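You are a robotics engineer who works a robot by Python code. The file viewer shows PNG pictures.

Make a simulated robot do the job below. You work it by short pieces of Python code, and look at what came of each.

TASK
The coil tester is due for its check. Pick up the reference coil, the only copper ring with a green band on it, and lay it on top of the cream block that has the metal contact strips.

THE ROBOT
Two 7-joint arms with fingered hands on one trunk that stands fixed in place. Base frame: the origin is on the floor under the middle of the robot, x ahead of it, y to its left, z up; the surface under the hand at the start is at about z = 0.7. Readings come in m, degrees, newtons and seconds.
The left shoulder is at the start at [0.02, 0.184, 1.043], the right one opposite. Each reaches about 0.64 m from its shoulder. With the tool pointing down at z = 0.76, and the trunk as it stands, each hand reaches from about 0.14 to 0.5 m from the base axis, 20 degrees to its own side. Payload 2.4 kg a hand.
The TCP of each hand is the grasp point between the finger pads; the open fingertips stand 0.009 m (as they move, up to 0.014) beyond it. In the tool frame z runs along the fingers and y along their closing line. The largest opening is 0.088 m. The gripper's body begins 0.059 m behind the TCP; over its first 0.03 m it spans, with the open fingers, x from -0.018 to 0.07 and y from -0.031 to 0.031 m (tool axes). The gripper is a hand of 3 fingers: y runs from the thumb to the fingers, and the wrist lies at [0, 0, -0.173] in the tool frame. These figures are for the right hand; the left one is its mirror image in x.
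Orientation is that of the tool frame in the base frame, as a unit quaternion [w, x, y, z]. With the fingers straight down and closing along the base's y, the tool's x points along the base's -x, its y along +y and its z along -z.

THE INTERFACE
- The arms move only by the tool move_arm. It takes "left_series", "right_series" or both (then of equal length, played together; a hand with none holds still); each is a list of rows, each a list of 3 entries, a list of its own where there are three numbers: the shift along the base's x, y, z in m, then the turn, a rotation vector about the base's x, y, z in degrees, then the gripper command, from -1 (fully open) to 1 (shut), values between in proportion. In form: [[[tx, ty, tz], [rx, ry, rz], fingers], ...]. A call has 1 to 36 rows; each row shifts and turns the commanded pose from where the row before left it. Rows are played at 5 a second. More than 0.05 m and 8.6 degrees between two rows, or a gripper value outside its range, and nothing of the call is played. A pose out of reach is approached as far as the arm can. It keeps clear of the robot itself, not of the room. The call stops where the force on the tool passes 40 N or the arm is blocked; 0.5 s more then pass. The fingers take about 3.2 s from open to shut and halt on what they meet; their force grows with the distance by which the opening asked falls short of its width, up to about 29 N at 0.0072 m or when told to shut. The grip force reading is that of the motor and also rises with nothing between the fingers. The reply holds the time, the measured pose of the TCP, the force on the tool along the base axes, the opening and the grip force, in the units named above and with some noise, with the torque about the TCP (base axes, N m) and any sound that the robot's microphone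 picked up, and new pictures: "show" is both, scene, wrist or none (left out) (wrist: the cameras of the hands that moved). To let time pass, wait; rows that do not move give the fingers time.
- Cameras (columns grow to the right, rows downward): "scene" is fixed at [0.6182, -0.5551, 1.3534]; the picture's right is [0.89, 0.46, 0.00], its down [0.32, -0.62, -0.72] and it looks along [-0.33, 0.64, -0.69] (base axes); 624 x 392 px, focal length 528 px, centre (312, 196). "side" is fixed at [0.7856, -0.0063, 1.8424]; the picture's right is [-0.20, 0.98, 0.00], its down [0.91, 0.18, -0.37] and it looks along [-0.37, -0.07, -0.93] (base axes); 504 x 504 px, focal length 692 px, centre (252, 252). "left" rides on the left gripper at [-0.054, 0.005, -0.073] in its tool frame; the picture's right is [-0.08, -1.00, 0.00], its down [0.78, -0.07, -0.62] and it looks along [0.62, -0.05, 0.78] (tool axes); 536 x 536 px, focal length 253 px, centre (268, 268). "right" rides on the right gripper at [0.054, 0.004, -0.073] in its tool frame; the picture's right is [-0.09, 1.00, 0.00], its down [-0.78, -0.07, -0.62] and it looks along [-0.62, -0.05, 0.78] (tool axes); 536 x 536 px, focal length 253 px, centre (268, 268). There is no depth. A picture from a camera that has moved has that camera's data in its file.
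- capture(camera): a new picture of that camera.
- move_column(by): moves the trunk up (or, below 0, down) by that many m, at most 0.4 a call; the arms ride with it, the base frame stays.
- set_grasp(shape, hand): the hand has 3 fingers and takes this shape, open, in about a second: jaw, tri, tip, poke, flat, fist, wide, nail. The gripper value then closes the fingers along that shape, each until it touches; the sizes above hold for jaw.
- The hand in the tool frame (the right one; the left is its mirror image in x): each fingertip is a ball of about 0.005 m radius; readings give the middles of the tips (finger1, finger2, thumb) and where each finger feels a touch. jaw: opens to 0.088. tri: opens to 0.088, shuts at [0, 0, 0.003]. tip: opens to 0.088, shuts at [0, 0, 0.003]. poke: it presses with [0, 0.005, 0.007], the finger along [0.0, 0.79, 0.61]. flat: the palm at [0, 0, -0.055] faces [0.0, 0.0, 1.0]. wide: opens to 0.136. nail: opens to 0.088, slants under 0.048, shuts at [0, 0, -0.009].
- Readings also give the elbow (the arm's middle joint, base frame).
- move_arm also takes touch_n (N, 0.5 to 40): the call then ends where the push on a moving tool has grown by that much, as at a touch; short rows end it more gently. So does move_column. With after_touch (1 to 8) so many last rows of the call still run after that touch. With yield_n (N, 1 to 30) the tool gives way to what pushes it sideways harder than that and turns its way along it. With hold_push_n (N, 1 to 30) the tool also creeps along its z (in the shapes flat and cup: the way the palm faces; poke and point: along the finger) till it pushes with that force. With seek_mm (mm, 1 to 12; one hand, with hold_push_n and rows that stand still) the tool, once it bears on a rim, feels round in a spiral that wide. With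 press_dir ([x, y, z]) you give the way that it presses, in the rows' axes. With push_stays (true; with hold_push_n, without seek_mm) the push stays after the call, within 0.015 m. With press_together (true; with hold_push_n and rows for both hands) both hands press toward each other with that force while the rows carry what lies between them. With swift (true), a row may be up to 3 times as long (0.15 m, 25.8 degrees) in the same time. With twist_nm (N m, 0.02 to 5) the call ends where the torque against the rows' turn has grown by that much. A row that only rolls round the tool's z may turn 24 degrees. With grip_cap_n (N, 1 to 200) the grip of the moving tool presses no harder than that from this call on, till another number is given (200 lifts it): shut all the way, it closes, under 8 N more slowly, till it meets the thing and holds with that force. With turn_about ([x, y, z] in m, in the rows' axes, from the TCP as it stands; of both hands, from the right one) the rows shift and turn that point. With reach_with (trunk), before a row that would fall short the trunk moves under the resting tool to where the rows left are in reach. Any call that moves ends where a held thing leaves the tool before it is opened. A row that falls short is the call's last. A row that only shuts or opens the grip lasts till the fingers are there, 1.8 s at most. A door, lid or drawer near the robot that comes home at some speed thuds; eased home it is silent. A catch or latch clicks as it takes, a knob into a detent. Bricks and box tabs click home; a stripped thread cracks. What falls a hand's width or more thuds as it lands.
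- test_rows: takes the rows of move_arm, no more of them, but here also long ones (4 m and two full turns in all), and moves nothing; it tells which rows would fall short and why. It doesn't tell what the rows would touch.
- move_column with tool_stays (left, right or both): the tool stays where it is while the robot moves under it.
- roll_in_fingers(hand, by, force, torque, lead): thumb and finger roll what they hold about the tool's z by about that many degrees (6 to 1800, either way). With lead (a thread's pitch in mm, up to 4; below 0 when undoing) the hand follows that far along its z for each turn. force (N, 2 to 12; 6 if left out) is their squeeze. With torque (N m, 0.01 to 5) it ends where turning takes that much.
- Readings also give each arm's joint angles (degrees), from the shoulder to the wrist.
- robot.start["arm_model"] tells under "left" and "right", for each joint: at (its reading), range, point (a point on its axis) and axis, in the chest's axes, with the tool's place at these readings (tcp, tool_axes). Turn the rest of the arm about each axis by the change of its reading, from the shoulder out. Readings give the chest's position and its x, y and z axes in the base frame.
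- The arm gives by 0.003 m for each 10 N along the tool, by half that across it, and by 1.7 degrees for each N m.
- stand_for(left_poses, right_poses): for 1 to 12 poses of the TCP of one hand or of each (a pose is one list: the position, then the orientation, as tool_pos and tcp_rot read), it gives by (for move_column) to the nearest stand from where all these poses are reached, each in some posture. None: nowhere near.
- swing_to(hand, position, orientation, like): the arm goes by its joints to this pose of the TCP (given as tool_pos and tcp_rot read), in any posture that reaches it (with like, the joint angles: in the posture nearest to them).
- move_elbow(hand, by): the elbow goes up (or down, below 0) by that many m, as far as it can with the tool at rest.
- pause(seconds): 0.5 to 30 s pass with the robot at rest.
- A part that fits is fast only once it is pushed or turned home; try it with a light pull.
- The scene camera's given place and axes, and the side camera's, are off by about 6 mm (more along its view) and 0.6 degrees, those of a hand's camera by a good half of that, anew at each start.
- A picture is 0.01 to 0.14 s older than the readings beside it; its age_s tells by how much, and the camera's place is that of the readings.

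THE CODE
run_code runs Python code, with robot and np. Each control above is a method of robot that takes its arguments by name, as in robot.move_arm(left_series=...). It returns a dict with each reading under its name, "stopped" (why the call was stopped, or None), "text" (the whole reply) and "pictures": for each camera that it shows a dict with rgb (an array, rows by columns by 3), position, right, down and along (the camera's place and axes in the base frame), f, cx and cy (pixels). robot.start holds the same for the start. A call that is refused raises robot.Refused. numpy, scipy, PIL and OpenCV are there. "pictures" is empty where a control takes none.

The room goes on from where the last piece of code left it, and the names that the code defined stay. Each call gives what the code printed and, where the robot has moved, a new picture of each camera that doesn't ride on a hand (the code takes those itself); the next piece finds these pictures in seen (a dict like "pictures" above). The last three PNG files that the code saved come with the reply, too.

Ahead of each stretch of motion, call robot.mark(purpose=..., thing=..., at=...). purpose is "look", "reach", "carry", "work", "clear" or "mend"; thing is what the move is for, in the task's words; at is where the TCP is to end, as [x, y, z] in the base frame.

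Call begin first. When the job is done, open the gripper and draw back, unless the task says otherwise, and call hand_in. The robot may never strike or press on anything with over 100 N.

Request:
begin()

```text
The code runs in /workdir/runs/start0.
t: 0.0
left_tool_pos: [0.3213, 0.053, 0.9961]
left_tcp_rot: [0.001, 0.0, 1.0, 0.001]
left_force: [-1.1, 0.1, -0.5]
left_torque: [-0.01, -0.02, -0.04]
left_opening: 0.0879
left_gripper_force: 0.1
left_shape: jaw
left_fingertips: [[-0.0078, 0.0489, 0.0022], [0.0076, 0.0489, 0.0025], [-0.0002, -0.0507, 0.0027]]
left_joint angles: [130.0, 19.7, 66.4, 94.7, 126.9, 80.8, -26.0]
left_elbow: [0.2049, 0.2419, 1.1849]
right_tool_pos: [0.3444, -0.2472, 1.0026]
right_tcp_rot: [-0.001, 0.0, 1.0, 0.0]
right_force: [-0.5, 0.3, 0.2]
right_torque: [-0.03, 0.02, 0.0]
right_opening: 0.0878
right_gripper_force: 0.1
right_shape: jaw
right_fingertips: [[0.0083, 0.0495, 0.0042], [-0.0077, 0.0481, 0.0044], [0.0002, -0.0501, 0.0024]]
right_joint angles: [156.9, 16.2, 1.9, 92.9, -17.4, -64.6, -87.1]
right_elbow: [0.1321, -0.2502, 1.247]
trunk travel left (down, up): [-0.257, 0.573]
chest position: [0.0017, -0.001, 1.0458]
chest axes: [[1.0, -0.0002, -0.0003], [0.0002, 1.0, 0.0], [0.0003, 0.0, 1.0]]
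at 0 s; pictures: scene, side
```

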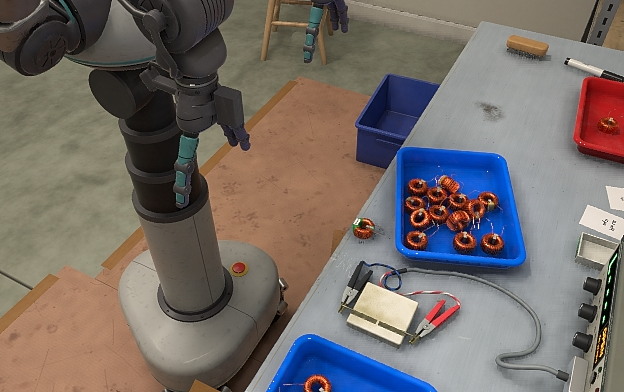

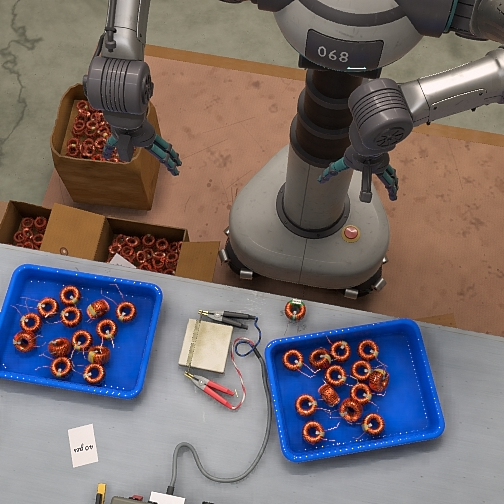

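```python
from PIL import Image
import numpy as np
print(robot.start.keys())
P = robot.start['pictures']
for k,v in P.items():
    print(k, {a:b for a,b in v.items() if a!='rgb'})
def crop(p, box, s, name):
    im = Image.fromarray(np.asarray(p['rgb']).astype(np.uint8)).crop(box)
    im = im.resize((im.width*s, im.height*s), Image.BICUBIC); im.save(name)
crop(P['scene'], (320,200,480,360), 6, 'a.png')
crop(P['side'], (165,280,325,420), 6, 'b.png')
print(robot.start['arm_model'])
```

```text
dict_keys(['stopped', 'text', 't', 'left_tool_pos', 'left_tcp_rot', 'left_force', 'left_torque', 'left_opening', 'left_gripper_force', 'left_shape', 'left_fingertips', 'left_joint angles', 'left_elbow', 'right_tool_pos', 'right_tcp_rot', 'right_force', 'right_torque', 'right_opening', 'right_gripper_force', 'right_shape', 'right_fingertips', 'right_joint angles', 'right_elbow', 'trunk travel left (down, up)', 'chest position', 'chest axes', 'pictures', 'arm_model'])
scene {'position': array([ 0.6182, -0.5551,  1.3534]), 'right': array([0.8882, 0.4595, 0.    ]), 'down': array([ 0.3183, -0.6154, -0.7211]), 'along': array([-0.3313,  0.6405, -0.6928]), 'f': 527.5, 'cx': 312.0, 'cy': 196.0, 'age_s': 0.017}
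right {'position': array([ 0.2925, -0.243 ,  1.0749]), 'right': array([8.450e-02, 9.964e-01, 2.000e-04]), 'down': array([ 0.7805, -0.0664,  0.6216]), 'along': array([ 0.6193, -0.0524, -0.7834]), 'f': 252.9, 'cx': 268.0, 'cy': 268.0, 'age_s': 0.049}
left {'position': array([0.3747, 0.0571, 1.0682]), 'right': array([ 0.0854, -0.9963,  0.0011]), 'down': array([-0.782 , -0.0664,  0.6197]), 'along': array([-0.6173, -0.0539, -0.7849]), 'f': 252.9, 'cx': 268.0, 'cy': 268.0, 'age_s': 0.019}
side {'position': array([ 0.7856, -0.0063,  1.8424]), 'right': array([-0.1954,  0.9807,  0.    ]), 'down': array([ 0.9095,  0.1812, -0.3742]), 'along': array([-0.367 , -0.0731, -0.9274]), 'f': 692.4, 'cx': 252.0, 'cy': 252.0, 'age_s': 0.03}
{'left': {'at': [129.97, 19.68, 66.42, 94.71, 126.86, 80.84, -25.95], 'range': [[-66.0, 170.0], [-23.0, 147.0], [-147.0, 147.0], [2.0, 144.0], [-164.0, 164.0], [-115.0, 115.0], [-172.0, 172.0]], 'point': [[0.0197, 0.1232, -0.0028], [0.0197, 0.1844, -0.0028], [0.0715, 0.2085, 0.0406], [0.2052, 0.2423, 0.1391], [0.2557, 0.1865, 0.1436], [0.3207, 0.0532, 0.1199], [0.3208, 0.0532, 0.0649]], 'axis': [[0.0, -1.0, 0.0], [-0.6426, 0.0, 0.7662], [-0.7215, -0.3367, -0.605], [0.4857, 0.3766, -0.7888], [-0.4326, 0.8877, 0.1575], [0.8991, 0.4377, 0.0022], [-0.0027, 0.0005, 1.0]], 'slides': [False, False, False, False, False, False, False], 'tcp': [0.3211, 0.0531, -0.0532], 'tool_axes': [[-1.0, -0.0001, -0.0027], [-0.0001, 1.0, -0.0005], [0.0027, -0.0005, -1.0]]}, 'right': {'at': [156.86, 16.24, 1.88, 92.94, -17.38, -64.59, -87.08], 'range': [[-66.0, 170.0], [-23.0, 147.0], [-147.0, 147.0], [2.0, 144.0], [-164.0, 164.0], [-115.0, 115.0], [-172.0, 172.0]], 'point': [[0.0197, -0.1231, -0.0028], [0.0197, -0.1843, -0.0028], [0.0468, -0.2043, 0.0606], [0.1341, -0.2503, 0.1984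], [0.2089, -0.2544, 0.1907], [0.3444, -0.2475, 0.1263], [0.3444, -0.2475, 0.0713]], 'axis': [[0.0, -1.0, 0.0], [0.9197, 0.0, -0.3927], [0.377, -0.2796, 0.883], [0.0795, 0.9596, 0.2699], [0.9022, 0.0458, -0.4289], [0.0508, -0.9987, 0.0], [0.0003, 0.0, -1.0]], 'slides': [False, False, False, False, False, False, False], 'tcp': [0.3444, -0.2475, -0.0468], 'tool_axes': [[-1.0, 0.0002, -0.0003], [0.0002, 1.0, 0.0], [0.0003, 0.0, -1.0]]}}
at 0 s; pictures: a.png, b.png
```

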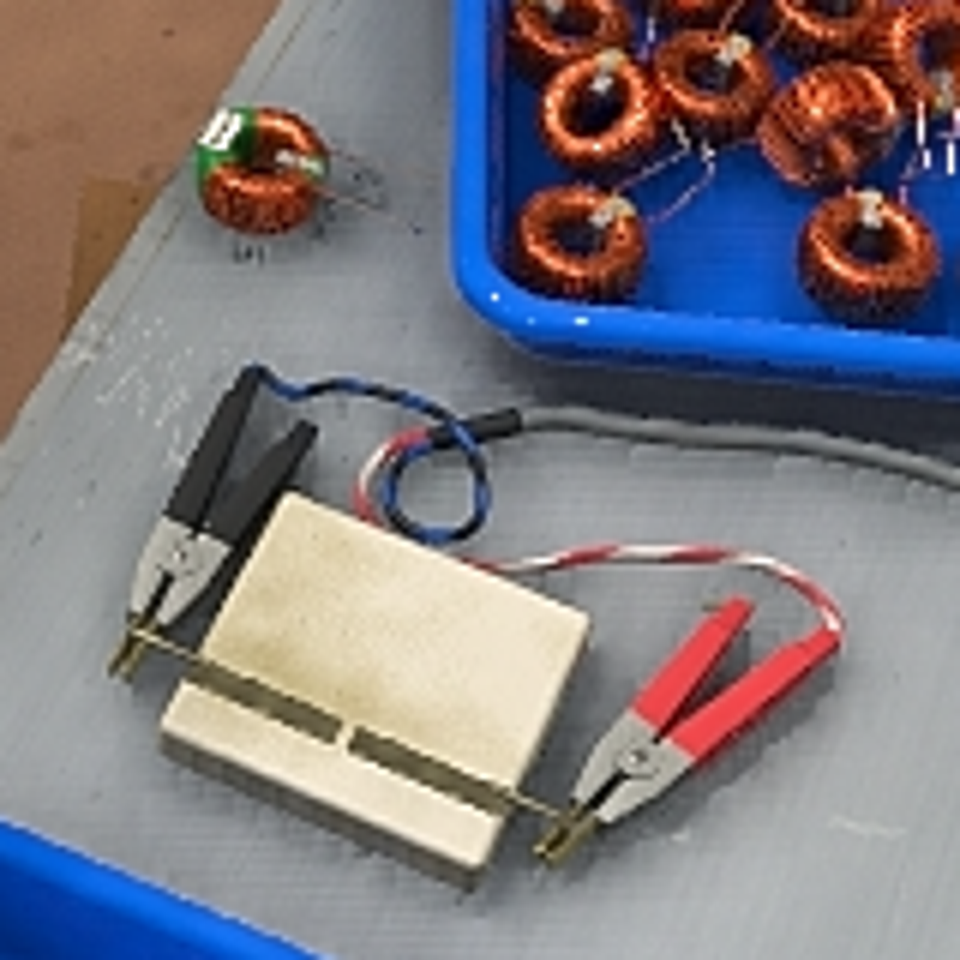

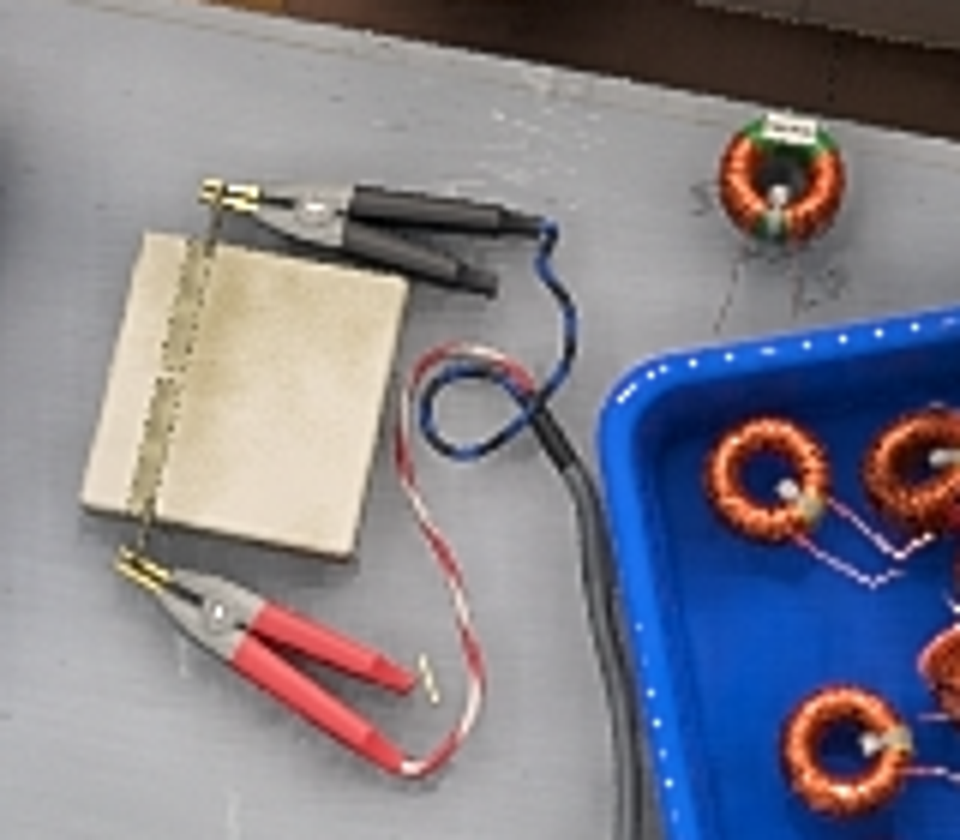

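```python
def ray(p,u,v):
    d = np.array(p['along'])+np.array(p['right'])*(u-p['cx'])/p['f']+np.array(p['down'])*(v-p['cy'])/p['f']
    return np.array(p['position']), d/np.linalg.norm(d)
def tri(*obs):
    A=np.zeros((3,3));b=np.zeros(3);rs=[]
    for p,u,v in obs:
        o,d=ray(p,u,v);M=np.eye(3)-np.outer(d,d);A+=M;b+=M@o;rs.append((o,M))
    x=np.linalg.solve(A,b)
    return x.round(4),[round(float(np.linalg.norm(M@(x-o))),4) for o,M in rs]
def onz(p,u,v,z):
    o,d=ray(p,u,v);return (o+d*(z-o[2])/d[2]).round(4)
def proj(p,x):
    d=np.array(x)-p['position'];return (p['cx']+p['f']*(d@p['right'])/(d@p['along']), p['cy']+p['f']*(d@p['down'])/(d@p['along']))
S=lambda x,y:(P['scene'],320+x/6,200+y/6)
D=lambda x,y:(P['side'],165+x/6,280+y/6)
pts={'coil':((265,150),(782,178)),'label':((220,130),(790,128)),
'c1':((287,492),(408,280)),'c2':((590,615),(352,553)),'c3':((480,868),(82,503)),'c4':((160,722),(145,233)),
'blk tip':((120,670),(205,190)),'red tip':((545,850),(120,560)),'gap':((343,740),(167,372)),'bluewire':((255,372),(548,228)),'lead':((415,228),(718,328))}
for k,(a,b) in pts.items(): print(k,tri(S(*a),D(*b)))
Image.fromarray(P['right']['rgb']).resize((1072,1072),Image.BICUBIC).save('a.png')
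Image.fromarray(P['left']['rgb']).resize((1072,1072),Image.BICUBIC).save('b.png')
```

```text
coil (array([ 0.4301, -0.0024,  0.7314]), [0.0036, 0.0036])
label (array([ 0.4165, -0.0027,  0.7334]), [0.003, 0.003])
c1 (array([ 0.4778, -0.0991,  0.7248]), [0.0033, 0.0033])
c2 (array([ 0.5553, -0.0982,  0.7231]), [0.0033, 0.0033])
c3 (array([ 0.556 , -0.1733,  0.7229]), [0.0036, 0.0036])
c4 (array([ 0.4785, -0.1738,  0.7261]), [0.0041, 0.0041])
blk tip (array([ 0.4619, -0.1611,  0.7196]), [0.0033, 0.0033])
red tip (array([ 0.5677, -0.16  ,  0.7187]), [0.0043, 0.0043])
gap (array([ 0.5167, -0.1586,  0.7259]), [0.0033, 0.0033])
bluewire (array([ 0.4542, -0.0642,  0.7196]), [0.003, 0.003])
lead (array([ 0.4766, -0.0121,  0.7338]), [0.0037, 0.0037])
at 0 s; pictures: a.png, b.png
```

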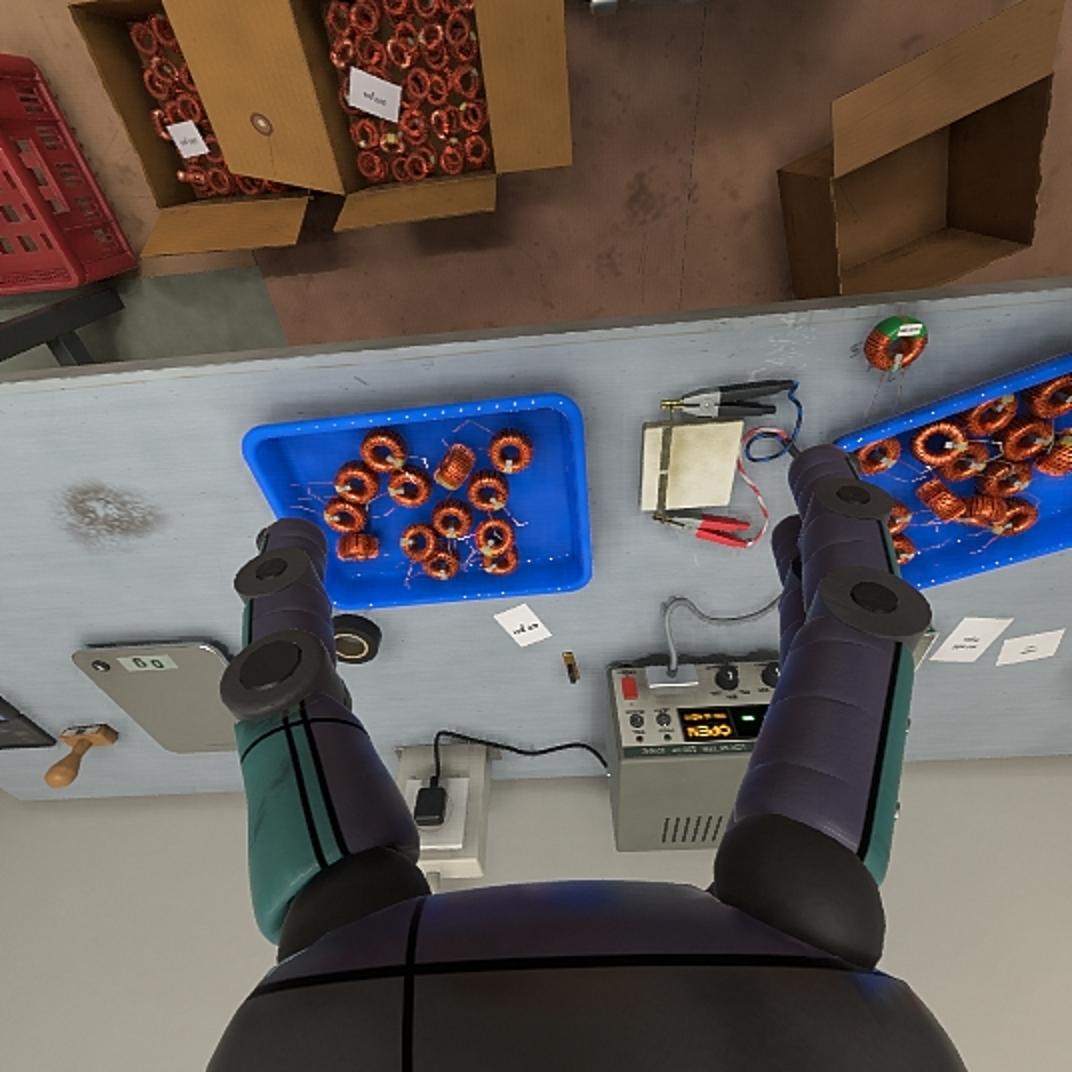

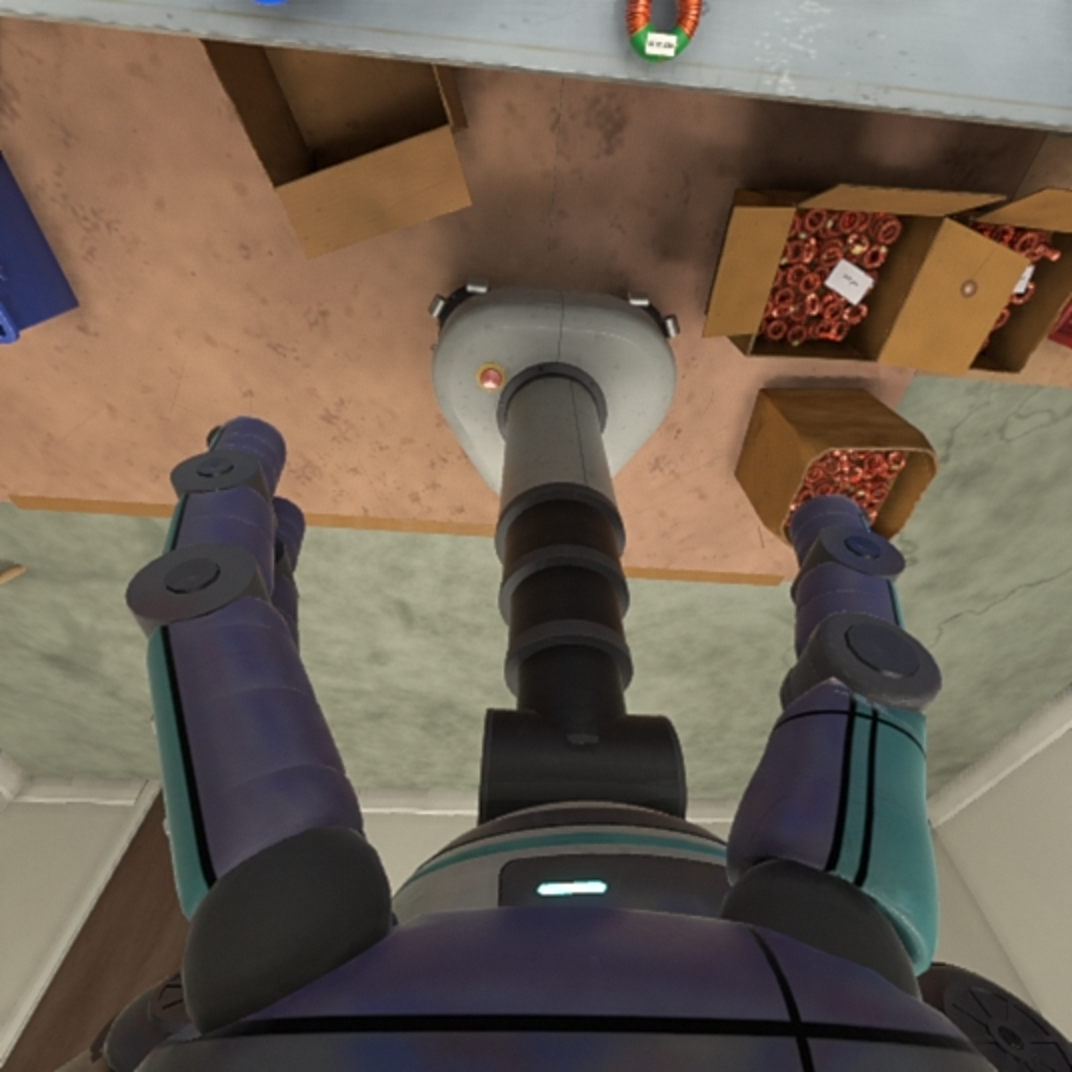

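```python
crop(P['right'], (305,140,485,290), 6, 'a.png')
crop(P['left'], (290,0,370,60), 8, 'b.png')
crop(P['scene'], (345,208,400,250), 16, 'c.png')
```

```text
at 0 s; pictures: a.png, b.png, c.png
```

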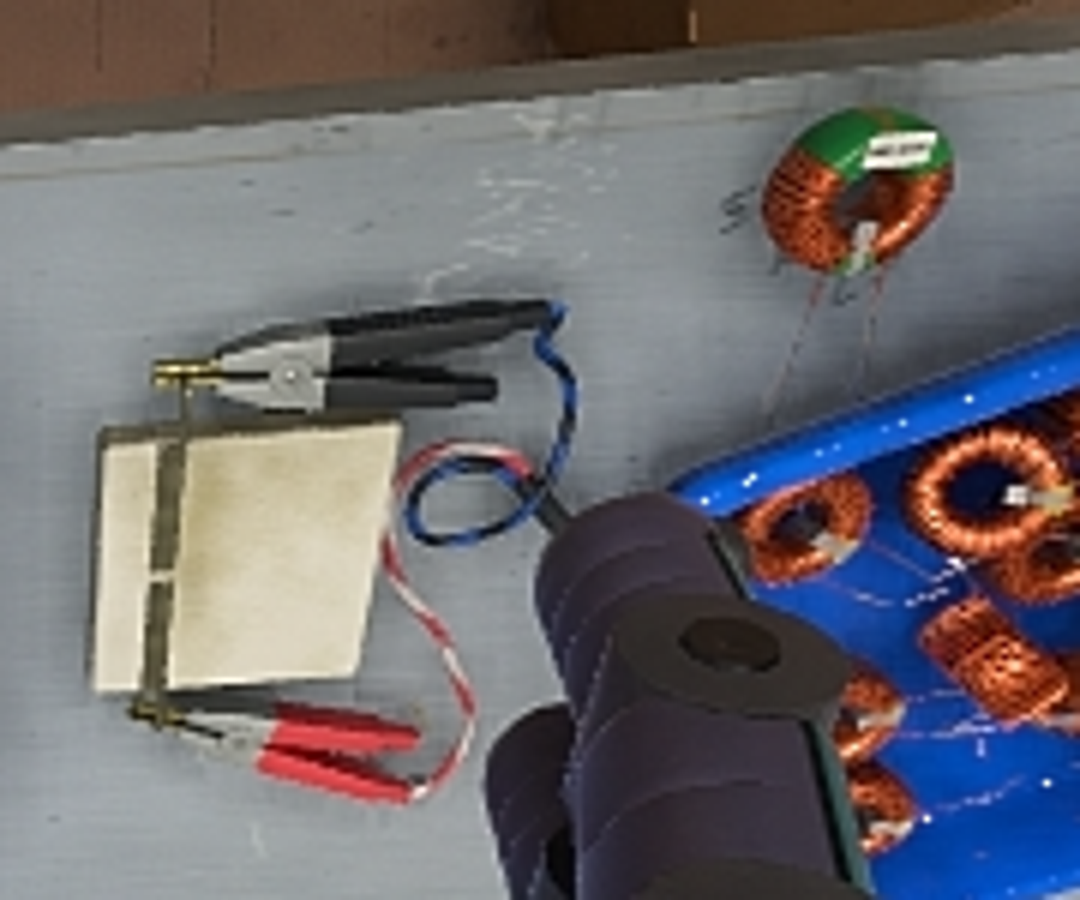

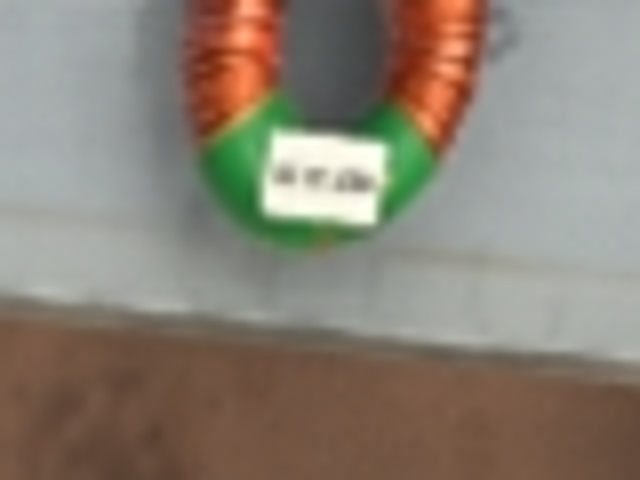

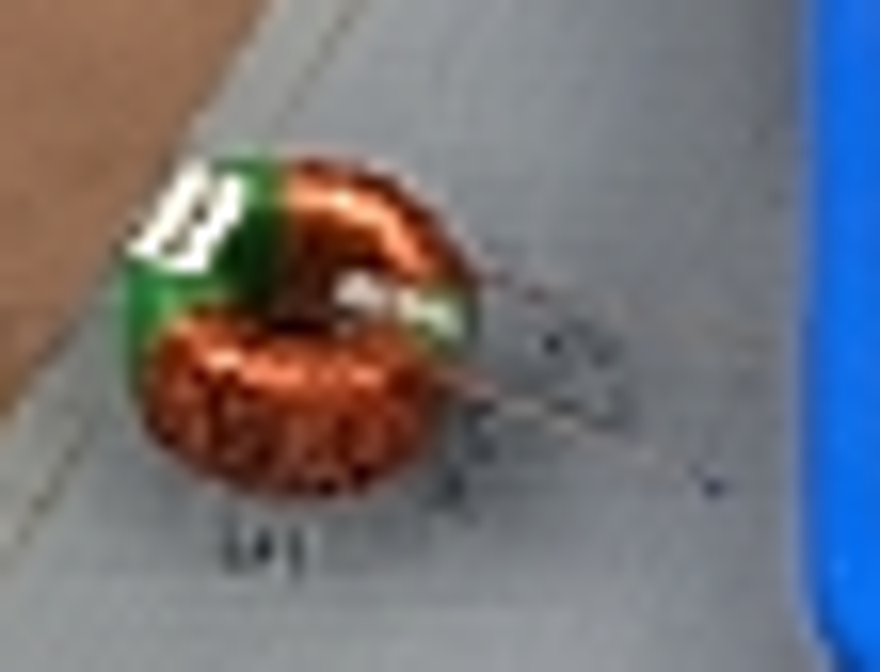

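```python
R_=lambda x,y:(P['right'],305+x/6,140+y/6)
L_=lambda x,y:(P['left'],290+x/8,y/8)
S2=lambda x,y:(P['scene'],345+x/16,208+y/16)
obs={'label':[S2(190,218),D(790,128),R_(902,150),L_(325,178)],
'c1':[S(287,492),D(408,280),R_(402,424)],
'c2':[S(590,615),D(352,553),R_(356,675)],
'c3':[S(480,868),D(82,503),R_(95,690)],
'c4':[S(160,722),D(145,233),R_(105,443)],
'gap':[S(343,740),D(167,372),R_(161,576)],
'blkpin':[S(181,555),D(315,208),R_(291,376)],
'redpin':[S(638,762),D(218,610),R_(237,741)],
'mark':[S2(262,552),D(703,197),R_(738,210)],
'glue':[S2(355,292),D(779,194),R_(866,232)],
}
for k,o in obs.items(): print(k,tri(*o))
print('label hands', tri(*obs['label'][2:]))
# bundle adjust with priors
from scipy.optimize import least_squares
from scipy.spatial.transform import Rotation as Rot
def ba(obs,cams,sig):
    names=list(obs); ids={id(c):g for c,g in cams}; G=sorted(set(ids.values()))
    X0=np.array([tri(*obs[k])[0] for k in names])
    def adj(p,q):
        B=np.array([p['right'],p['down'],p['along']]).T
        B2=B@Rot.from_rotvec(q[3:]).as_matrix()
        return dict(p,position=np.array(p['position'])+B@q[:3],right=B2[:,0],down=B2[:,1],along=B2[:,2])
    def res(z):
        C=z[:6*len(G)].reshape(-1,6);X=z[6*len(G):].reshape(-1,3);r=[]
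        for i,g in enumerate(G): r+=list(C[i]/sig[g])
        for k,x in zip(names,X):
            for p,u,v in obs[k]:
                a=proj(adj(p,C[G.index(ids[id(p)])]),x); r+=[(a[0]-u)/.5,(a[1]-v)/.5]
        return np.array(r)
    s=least_squares(res,np.r_[np.zeros(6*len(G)),X0.ravel()],x_scale=0.01)
    cov=np.linalg.inv(s.jac.T@s.jac); sd=np.sqrt(np.diag(cov))[6*len(G):].reshape(-1,3)
    C=s.x[:6*len(G)].reshape(-1,6);X=s.x[6*len(G):].reshape(-1,3)
    for k,x,e in zip(names,X,sd): print(k,x.round(4),e.round(4))
    print('cost',s.cost, dict(zip(G,C.round(4).tolist())))
    return dict(zip(names,X)), (lambda p,g: adj(p,C[G.index(g)]))
f=np.array([.004,.004,.006,.007,.007,.007])
sig={'scene':f,'side':f,'right':f*.55,'left':f*.55}
X,A=ba(obs,[(P[k],k) for k in P],sig)
sd=A(P['side'],'side')
zt=X['label'][2]
for n,(x,y) in dict(l=(720,180),r=(846,182),t=(783,117),b=(783,245),c=(782,180)).items(): print(n,onz(sd,165+x/6,280+y/6,zt-0.007))
for n,(x,y) in dict(lead1=(718,328),lead2=(797,310),tray1=(650,358),tray2=(800,332),tray3=(950,305),tray0=(600,420)).items(): print(n,onz(sd,165+x/6,280+y/6,zt))
```

```text
label (array([ 0.415 , -0.0017,  0.7285]), [0.004, 0.0031, 0.0026, 0.001])
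c1 (array([ 0.4765, -0.099 ,  0.7213]), [0.0036, 0.0037, 0.0018])
c2 (array([ 0.5546, -0.0983,  0.7201]), [0.0037, 0.0035, 0.0018])
c3 (array([ 0.5549, -0.1729,  0.7189]), [0.0036, 0.0041, 0.0015])
c4 (array([ 0.4764, -0.1735,  0.7209]), [0.0043, 0.0048, 0.0023])
gap (array([ 0.5156, -0.158 ,  0.7224]), [0.0032, 0.0039, 0.0013])
blkpin (array([ 0.4612, -0.1287,  0.7218]), [0.0037, 0.0039, 0.002])
redpin (array([ 0.577 , -0.1301,  0.7187]), [0.003, 0.0033, 0.0013])
mark (array([ 0.4334, -0.0229,  0.7092]), [0.0036, 0.0032, 0.0023])
glue (array([ 0.4338, -0.0023,  0.7273]), [0.0042, 0.0033, 0.0026])
label hands (array([ 0.4156, -0.0016,  0.7239]), [0.0002, 0.0002])
label [ 0.4153 -0.0009  0.7241] [0.0021 0.002  0.004 ]
c1 [ 0.4772 -0.0982  0.7164] [0.0022 0.0019 0.004 ]
c2 [ 0.5556 -0.0979  0.7165] [0.0024 0.002  0.004 ]
c3 [ 0.5559 -0.1729  0.7153] [0.0024 0.002  0.0039]
c4 [ 0.477  -0.1732  0.7161] [0.0022 0.002  0.0039]
gap [ 0.5165 -0.1578  0.718 ] [0.0023 0.002  0.0039]
blkpin [ 0.4617 -0.128   0.7167] [0.0022 0.0019 0.004 ]
redpin [ 0.5781 -0.13    0.7152] [0.0024 0.002  0.004 ]
mark [ 0.4337 -0.0214  0.7036] [0.0022 0.0021 0.0042]
glue [ 0.4342 -0.0009  0.7222] [0.0022 0.0021 0.0041]
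cost 5.334440001421664 {'left': [-0.0004, -0.0001, 0.0001, 0.0, -0.0003, -0.0003], 'right': [-0.0002, 0.0003, -0.0016, 0.0006, -0.0002, 0.0001], 'scene': [0.0005, 0.0021, 0.0001, -0.0054, 0.0009, -0.0047], 'side': [0.0003, 0.0, 0.0017, 0.0009, 0.0019, 0.0024]}
l [ 0.4318 -0.0175  0.7171]
r [0.4256 0.0175 0.7171]
t [ 0.41   -0.0032  0.7171]
b [0.4472 0.0032 0.7171]
c [ 4.285e-01 -3.000e-04  7.171e-01]
lead1 [ 0.4762 -0.0105  0.7241]
lead2 [0.4669 0.0101 0.7241]
tray1 [ 0.4882 -0.0274  0.7241]
tray2 [0.4729 0.0119 0.7241]
tray3 [0.4573 0.0514 0.7241]
tray0 [ 0.508  -0.0377  0.7241]
at 0 s; pictures: none, as the robot has not moved
```

```python
def q2R(q): return Rot.from_quat([q[1],q[2],q[3],q[0]])
def R2q(R): x=R.as_quat(); return [x[3],x[0],x[1],x[2]]
R0=q2R([0,0,1,0])
def ori(tilt,yaw): return Rot.from_euler('z',yaw,degrees=True)*Rot.from_euler('y',-tilt,degrees=True)*R0
p0=np.array(robot.start['right_tool_pos']); Rs=q2R(robot.start['right_tcp_rot'])
def longrows(p,R,way):
    rows=[]
    for q,Q,g in way:
        rows.append([list(map(float,np.array(q)-p)),list(map(float,(Q*R.inv()).as_rotvec(degrees=True))),g]);p=np.array(q);R=Q
    return rows
for tilt in (0,10,15,20,25):
  for yaw in (0,12):
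    Q=ori(tilt,yaw);Q2=ori(tilt,yaw*0.5)
    way=[([0.415,-0.003,0.78],Q,-.3),([0.4287,0,0.713],Q,-.3),([0.4287,-0.005,0.77],Q,-.3),([0.51,-0.131,0.77],Q2,-.3),([0.51,-0.131,0.726],Q2,-.3)]
    r=robot.test_rows(right_series=longrows(p0,Rs,way))
    print(tilt,yaw,Q.apply([0,0,1]).round(2),r['text'])
```

```text
0 0 [ 0.  0. -1.] right hand would fall short: row 2, 3, 4, 5 (row 2: joint 2 at its end (1 is at the shoulder); short by 0.024 m and 0.0 degrees; no clear posture reaches the last pose from here; with reach_with the robot looks for a place from which the rows are in reach)
right fingertips at the last pose, as now bent (base frame): [[0.502, -0.082, 0.72], [0.518, -0.082, 0.72], [0.51, -0.181, 0.721]]
0 12 [ 0.  0. -1.] right hand would fall short: row 2, 3, 4, 5 (row 2: joint 2 at its end (1 is at the shoulder); short by 0.024 m and 0.0 degrees; no clear posture reaches the last pose from here; with reach_with the robot looks for a place from which the rows are in reach)
right fingertips at the last pose, as now bent (base frame): [[0.497, -0.083, 0.72], [0.513, -0.082, 0.72], [0.515, -0.181, 0.721]]
10 0 [ 0.17  0.   -0.98] right hand would fall short: row 4, 5 (row 4: the arm is stretched; short by 0.024 m and 0.0 degrees; the last pose is in reach with the trunk moved by -0.15 m; with reach_with the robot looks for a place from which the rows are in reach)
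right fingertips at the last pose, as now bent (base frame): [[0.503, -0.082, 0.719], [0.519, -0.082, 0.722], [0.511, -0.181, 0.721]]
10 12 [ 0.17  0.04 -0.98] right hand would fall short: row 4, 5 (row 4: the arm is stretched; short by 0.024 m and 1.0 degrees; the last pose is in reach with the trunk moved by -0.15 m; with reach_with the robot looks for a place from which the rows are in reach)
right fingertips at the last pose, as now bent (base frame): [[0.498, -0.083, 0.719], [0.514, -0.082, 0.722], [0.516, -0.181, 0.721]]
15 0 [ 0.26  0.   -0.97] right hand would fall short: row 5 (row 5: the arm is stretched; short by 0.023 m and 0.0 degrees; the last pose is in reach with the trunk moved by -0.05 m; with reach_with the robot looks for a place from which the rows are in reach)
right fingertips at the last pose, as now bent (base frame): [[0.504, -0.082, 0.718], [0.519, -0.082, 0.723], [0.511, -0.181, 0.721]]
15 12 [ 0.25  0.05 -0.97] right hand would fall short: row 5 (row 5: the arm is stretched; short by 0.023 m and 0.0 degrees; the last pose is in reach with the trunk moved by -0.05 m; with reach_with the robot looks for a place from which the rows are in reach)
right fingertips at the last pose, as now bent (base frame): [[0.498, -0.083, 0.718], [0.514, -0.082, 0.723], [0.516, -0.181, 0.721]]
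20 0 [ 0.34  0.   -0.94] every row is in reach
right fingertips at the last pose, as now bent (base frame): [[0.504, -0.082, 0.718], [0.519, -0.082, 0.723], [0.511, -0.181, 0.722]]
20 12 [ 0.33  0.07 -0.94] every row is in reach
right fingertips at the last pose, as now bent (base frame): [[0.499, -0.083, 0.718], [0.514, -0.082, 0.723], [0.516, -0.181, 0.722]]
25 0 [ 0.42  0.   -0.91] every row is in reach
right fingertips at the last pose, as now bent (base frame): [[0.505, -0.082, 0.717], [0.519, -0.082, 0.724], [0.512, -0.181, 0.722]]
25 12 [ 0.41  0.09 -0.91] every row is in reach
right fingertips at the last pose, as now bent (base frame): [[0.5, -0.083, 0.717], [0.514, -0.082, 0.724], [0.517, -0.181, 0.722]]
at 0 s; pictures: scene, side
```

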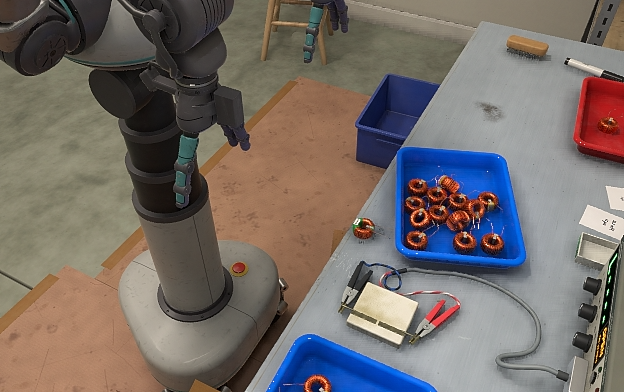

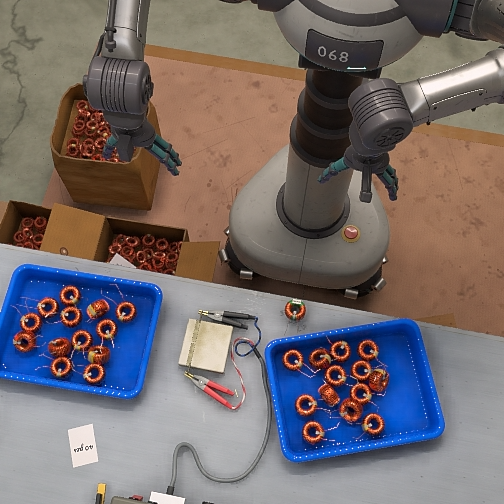

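```python
def curve(ctrl,n,Ra,Rb,ga,gb):
    ctrl=np.array(ctrl,float)
    from math import comb
    m=len(ctrl)-1
    tt=np.linspace(0,1,600)
    B=sum(comb(m,i)*np.outer(tt**i*(1-tt)**(m-i),ctrl[i]) for i in range(m+1))
    L=np.r_[0,np.cumsum(np.linalg.norm(np.diff(B,axis=0),axis=1))]
    u=np.linspace(0,1,n+1); s=3*u**2-2*u**3
    pts=np.array([np.interp(s*L[-1],L,B[:,k]) for k in range(3)]).T
    rv=(Rb*Ra.inv()).as_rotvec(degrees=True)
    return [[(pts[i+1]-pts[i]).tolist(),(rv*(s[i+1]-s[i])).tolist(),float(ga+(gb-ga)*s[i+1])] for i in range(n)],pts
Q=ori(21,0); ax=Q.apply([0,0,1])
grasp=np.array([0.4287,0.0,0.7155])
pre=grasp-0.042*ax
rows,pts=curve([p0,[0.36,-0.16,0.84],[0.40,-0.03,0.78],pre],15,Rs,Q,-1,-0.4)
print(pre,max(np.linalg.norm(r[0]) for r in rows))
print([round(float(np.linalg.norm(p-0.173*ax-np.array([0.321,0.002,0.993]))),3) for p in pts])
t=robot.test_rows(right_series=rows);print(t['text'])
if 'every row is in reach' in t['text']:
    robot.mark(purpose='reach',thing='reference coil',at=grasp.tolist())
    r=robot.move_arm(right_series=rows,show='wrist');print(r['text'])
    W1=robot.capture(camera='right')['pictures']['right']
    Image.fromarray(W1['rgb']).resize((1072,1072),Image.BICUBIC).save('a.png')
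```

```text
[0.41364855 0.         0.75471038] 0.0361302881207218
[0.305, 0.301, 0.289, 0.271, 0.248, 0.221, 0.191, 0.161, 0.13, 0.102, 0.081, 0.069, 0.068, 0.073, 0.08, 0.083]
every row is in reach
right fingertips at the last pose, as now bent (base frame): [[0.408, 0.049, 0.747], [0.423, 0.049, 0.752], [0.415, -0.05, 0.75]]
t: 4.4
left_tool_pos: [0.3217, 0.0529, 0.9961]
left_tcp_rot: [0.001, 0.0, 1.0, 0.001]
left_force: [0.2, 0.7, 0.5]
left_torque: [-0.01, -0.02, -0.02]
left_opening: 0.0879
left_gripper_force: 0.1
left_shape: jaw
left_fingertips: [[-0.0078, 0.0489, 0.0022], [0.0076, 0.0489, 0.0025], [-0.0002, -0.0507, 0.0027]]
left_joint angles: [130.0, 19.6, 66.5, 94.4, 127.0, 81.0, -26.1]
left_elbow: [0.2048, 0.2424, 1.189]
right_tool_pos: [0.4117, -0.0006, 0.7545]
right_tcp_rot: [0.182, 0.0, 0.983, 0.001]
right_force: [0.3, -0.3, -0.4]
right_torque: [0.0, -0.01, 0.01]
right_opening: 0.0614
right_gripper_force: 0.1
right_shape: jaw
right_fingertips: [[0.0086, 0.036, 0.0036], [-0.0071, 0.036, 0.0043], [-0.0002, -0.0369, 0.0025]]
right_joint angles: [101.6, -10.4, 33.2, 73.9, -82.7, -34.6, -4.6]
right_elbow: [0.2508, -0.1259, 1.0683]
right joints allow a turn about the tool's z of: [110.0, -160.0]
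trunk travel left (down, up): [-0.257, 0.573]
chest position: [0.0002, -0.0003, 1.0443]
chest axes: [[1.0, 0.0, -0.0003], [0.0, 1.0, 0.0], [0.0003, 0.0, 1.0]]
at 4 s; pictures: scene, side, a.png
```

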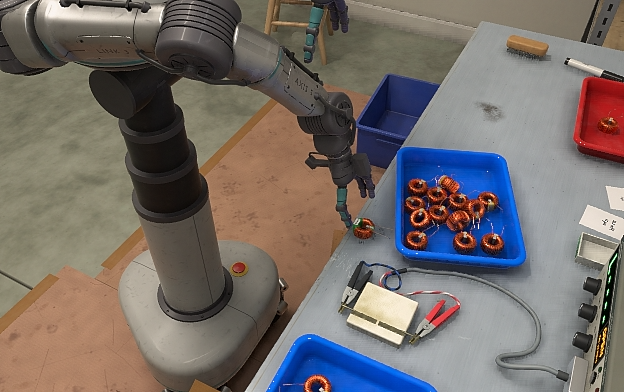

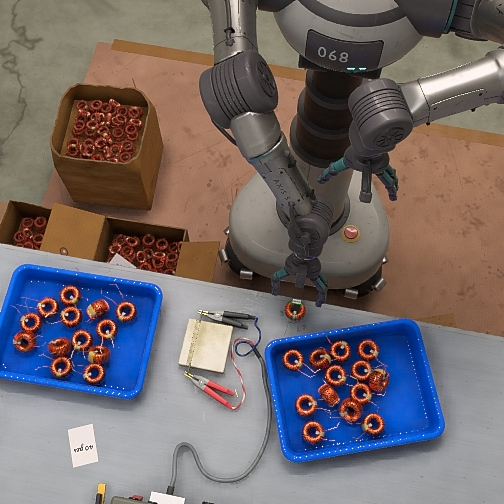

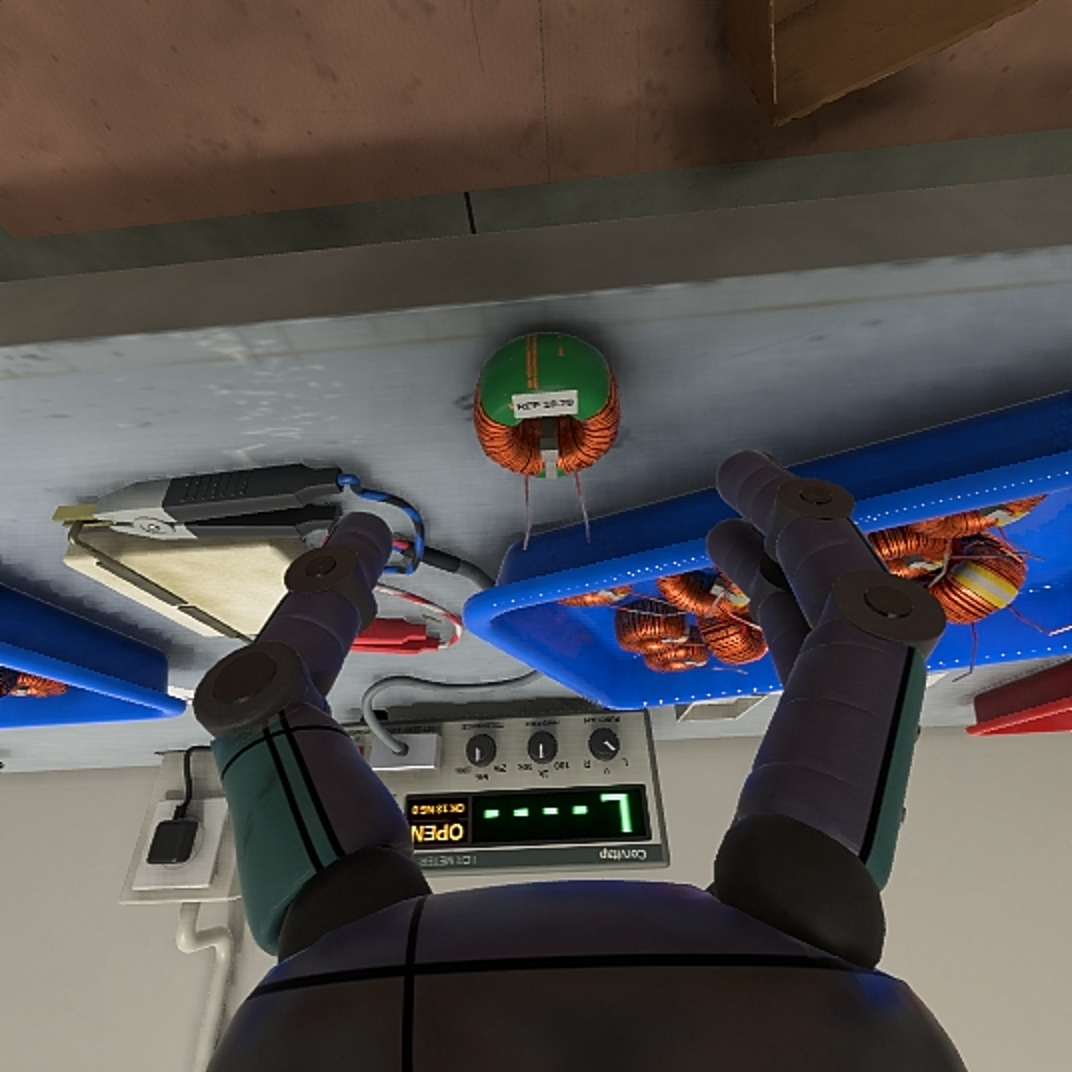

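```python
W=lambda x,y:(W1,x/2,y/2)
obs['label']=obs['label'][:4]+[W(545,404)]
obs['glue']=obs['glue'][:3]+[W(549,455)]
obs['blkpin']=obs['blkpin'][:3]+[W(152,527)]
obs['gap']=obs['gap'][:3]+[W(184,607)]
obs['c4']=obs['c4'][:3]+[W(65,561)]
obs['c3']=obs['c3'][:3]+[W(205,636)]
obs['lead1']=[S2(712,487),D(718,328),R_(765,418),W(525,548)]
obs['lead2']=[D(797,310),R_(862,392),W(589,540)]
X,A=ba(obs,[(P[k],k) for k in P]+[(W1,'right')],sig)
w=A(W1,'right');sd=A(P['side'],'side');sc=A(P['scene'],'scene');r0=A(P['right'],'right')
from PIL import ImageDraw
def overlay(p,box,s,c,Ro,z0,z1,name):
    im=Image.fromarray(p['rgb']).crop(box);im=im.resize((im.width*s,im.height*s),Image.BICUBIC);d=ImageDraw.Draw(im)
    for z,R,col in((z0+0.005,Ro,'yellow'),(z1-0.005,Ro,'cyan'),(z1,Ro-0.005,'white'),(z0,Ro-0.005,'magenta')):
        for a in np.linspace(0,2*np.pi,90):
            u,v=proj(p,[c[0]+R*np.cos(a),c[1]+R*np.sin(a),z]);u=(u-box[0])*s;v=(v-box[1])*s;d.ellipse([u-1,v-1,u+1,v+1],fill=col)
    im.save(name)
c=[X['label'][0]+0.0133,X['label'][1]];z1=X['label'][2]-0.0005
overlay(w,(220,150,330,290),7,c,0.018,z1-0.02,z1,'a.png')
overlay(r0,(420,148,475,200),14,c,0.018,z1-0.02,z1,'b.png')
overlay(sc,(345,208,400,250),14,c,0.018,z1-0.02,z1,'c.png')
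for z in (0.73,0.74,0.75):
    print('rim',z,onz(w,620/2,572/2,z),onz(w,900/2,514/2,z),onz(sd,165+700/6,280+365/6,z),onz(sd,165+915/6,280+326/6,z))
for z in (0.695,0.70,0.705):
    print('edge line',z,onz(w,700/2,316/2,z),onz(w,300/2,351/2,z),onz(A(P['left'],'left'),290+500/8,262/8,z),onz(r0,305+400/6,140+143/6,z))
```

```text
label [0.4155 0.     0.722 ] [0.002  0.0016 0.0019]
c1 [ 0.4777 -0.0979  0.7149] [0.0019 0.0018 0.0022]
c2 [ 0.5563 -0.0979  0.7154] [0.0019 0.0018 0.0022]
c3 [ 0.5562 -0.1737  0.7157] [0.0019 0.0018 0.002 ]
c4 [ 0.4777 -0.1731  0.7157] [0.0019 0.0018 0.002 ]
gap [ 0.5175 -0.1573  0.7174] [0.0019 0.0018 0.002 ]
blkpin [ 0.4615 -0.1284  0.7156] [0.0019 0.0017 0.002 ]
redpin [ 0.5787 -0.1302  0.7144] [0.0019 0.0018 0.0023]
mark [ 0.4341 -0.0204  0.7014] [0.002  0.0018 0.0022]
glue [ 4.347e-01 -1.000e-04  7.207e-01] [0.002  0.0016 0.0019]
lead1 [ 0.4777 -0.0106  0.7234] [0.002  0.0017 0.0019]
lead2 [0.4711 0.0099 0.7258] [0.002  0.0016 0.0019]
cost 24.718193882798587 {'left': [-0.0013, -0.0002, 0.0002, 0.0001, -0.001, -0.001], 'right': [-0.0012, -0.0, -0.0028, -0.0001, 0.0007, -0.0004], 'scene': [0.0007, 0.0016, 0.0009, -0.0069, 0.0017, -0.003], 'side': [-0.0, 0.0008, 0.0003, 0.0007, 0.0028, 0.0084]}
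rim 0.73 [0.4864 0.0202 0.73  ] [0.461  0.0971 0.73  ] [ 0.4906 -0.0132  0.73  ] [0.4687 0.043  0.73  ]
rim 0.74 [0.4659 0.0177 0.74  ] [0.4439 0.0843 0.74  ] [ 0.4932 -0.0132  0.74  ] [0.4715 0.0426 0.74  ]
rim 0.75 [0.4454 0.0152 0.75  ] [0.4268 0.0715 0.75  ] [ 0.4959 -0.0131  0.75  ] [0.4744 0.0422 0.75  ]
edge line 0.695 [0.417  0.0396 0.695 ] [ 0.4167 -0.0623  0.695 ] [ 0.4127 -0.0302  0.695 ] [ 0.4128 -0.1029  0.695 ]
edge line 0.7 [0.4132 0.0379 0.7   ] [ 0.4129 -0.0593  0.7   ] [ 0.4121 -0.029   0.7   ] [ 0.4112 -0.1048  0.7   ]
edge line 0.705 [0.4093 0.0362 0.705 ] [ 0.4091 -0.0564  0.705 ] [ 0.4116 -0.0278  0.705 ] [ 0.4096 -0.1066  0.705 ]
at 4 s; pictures: a.png, b.png, c.png
```

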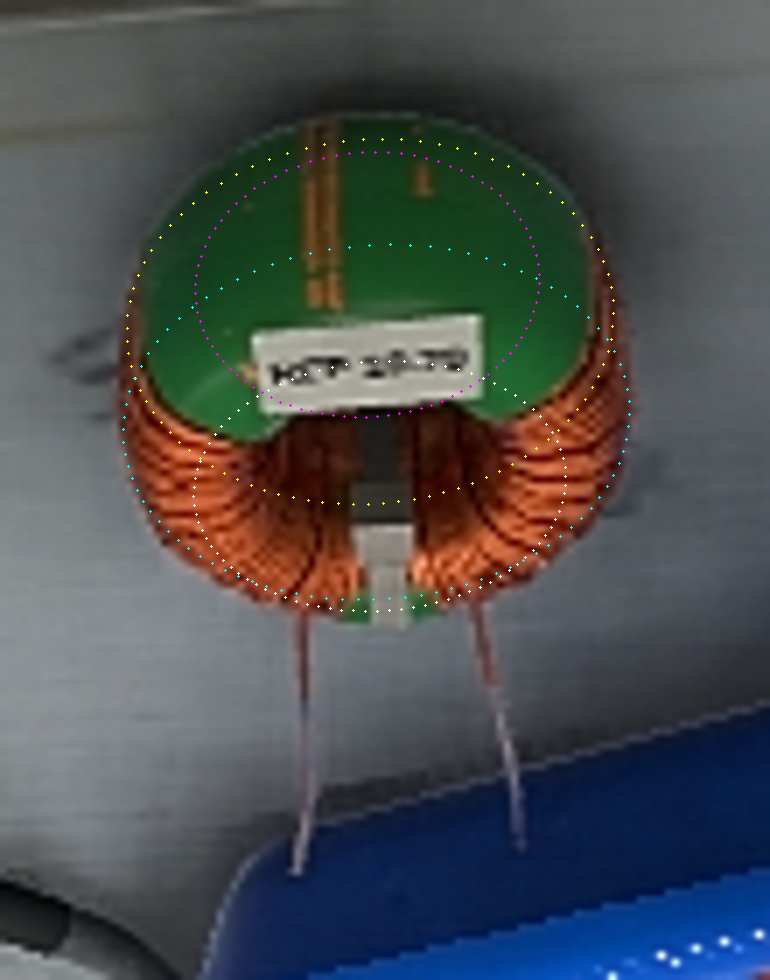

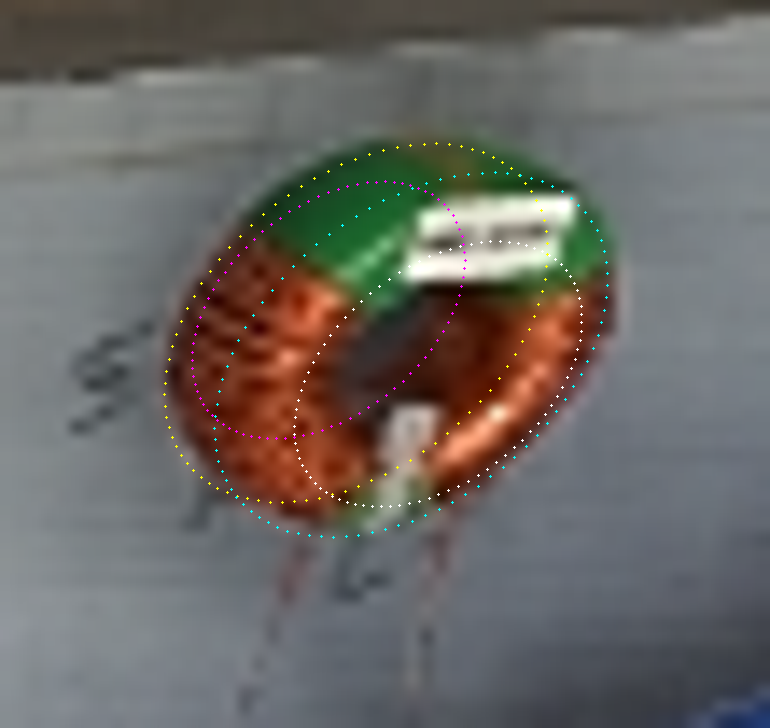

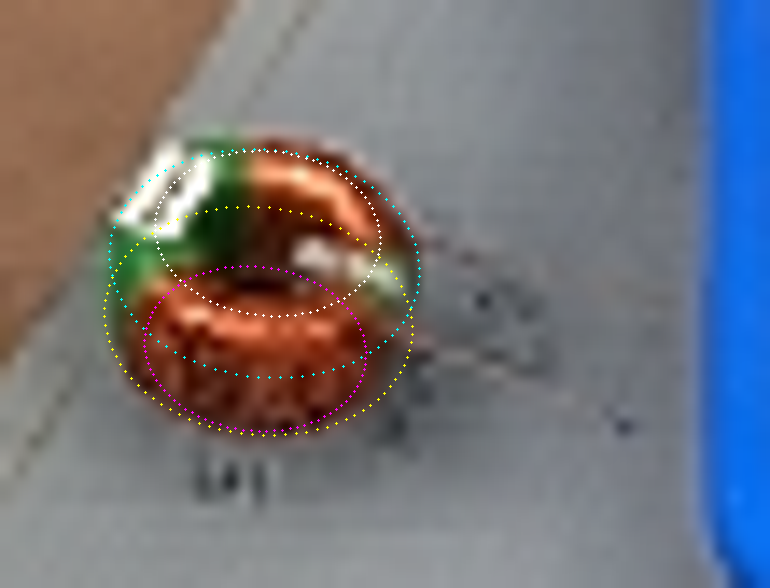

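```python
grasp=np.array([0.4270,0.0,0.7145])
cur=np.array(r['right_tool_pos'])
rows,_=curve([cur,grasp],6,Q,Q,-0.4,-0.2)
robot.mark(purpose='reach',thing='reference coil',at=grasp.tolist())
r=robot.move_arm(right_series=rows,touch_n=4)
def show(r): print({k:v for k,v in r.items() if k.startswith('right') or k in('stopped','t')})
show(r)
if r['stopped'] is None:
    r=robot.move_arm(right_series=[[[0,0,0],[0,0,0],1]]*2,grip_cap_n=10,show='wrist');print(r['text'])
W2=robot.capture(camera='right')['pictures']['right']
Image.fromarray(W2['rgb']).resize((1072,1072),Image.BICUBIC).save('a.png')
```

```text
{'stopped': None, 't': 6.7, 'right_tool_pos': [0.4296, -0.0001, 0.714], 'right_tcp_rot': [0.182, 0.0, 0.983, 0.002], 'right_force': [0.8, 1.7, -0.1], 'right_torque': [0.03, -0.01, 0.03], 'right_opening': 0.0523, 'right_gripper_force': 0.0, 'right_shape': 'jaw', 'right_fingertips': [[0.0079, 0.0308, 0.0048], [-0.0085, 0.0308, 0.0037], [0.0003, -0.0321, 0.0031]], 'right_joint angles': [89.7, -12.1, 32.4, 57.9, -80.1, -34.7, -13.9], 'right_elbow': [0.2506, -0.1194, 1.0204], "right joints allow a turn about the tool's z of": [200.0, -160.0]}
t: 9.4
left_tool_pos: [0.3217, 0.053, 0.9961]
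left_tcp_rot: [0.001, 0.0, 1.0, 0.001]
left_force: [-0.7, -0.2, -0.2]
left_mean force: [0.02, -0.14, -0.06]
left_torque: [-0.03, -0.03, -0.03]
left_opening: 0.0879
left_gripper_force: 0.1
left_shape: jaw
left_fingertips: [[-0.0078, 0.0489, 0.0022], [0.0076, 0.0489, 0.0025], [-0.0002, -0.0507, 0.0027]]
left_joint angles: [130.0, 19.6, 66.5, 94.4, 127.0, 81.0, -26.1]
left_elbow: [0.2065, 0.2421, 1.1854]
right_tool_pos: [0.4297, -0.0003, 0.7136]
right_tcp_rot: [0.182, 0.001, 0.983, 0.001]
right_force: [-0.3, -1.1, 0.6]
right_mean force: [-0.14, 0.09, 0.2]
right_torque: [0.0, 0.0, 0.01]
right_opening: 0.0291
right_gripper_force: 9.7
right_shape: jaw
right_fingertips: [[0.0081, 0.0211, 0.0032], [-0.0079, 0.0155, 0.0028], [0.0002, -0.0216, 0.0019]]
right_touch: [[0.0073, 0.0177, 0.0041], [-0.0057, 0.0139, 0.0032], [0.0013, -0.0179, 0.0021]]
right_joint angles: [89.6, -12.1, 32.3, 57.8, -80.2, -34.7, -13.9]
right_elbow: [0.2506, -0.1194, 1.0204]
right joints allow a turn about the tool's z of: [200.0, -160.0]
trunk travel left (down, up): [-0.257, 0.573]
chest position: [0.0002, -0.0003, 1.0443]
chest axes: [[1.0, 0.0, -0.0003], [0.0, 1.0, 0.0], [0.0003, 0.0, 1.0]]
at 9 s; pictures: scene, side, a.png
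```

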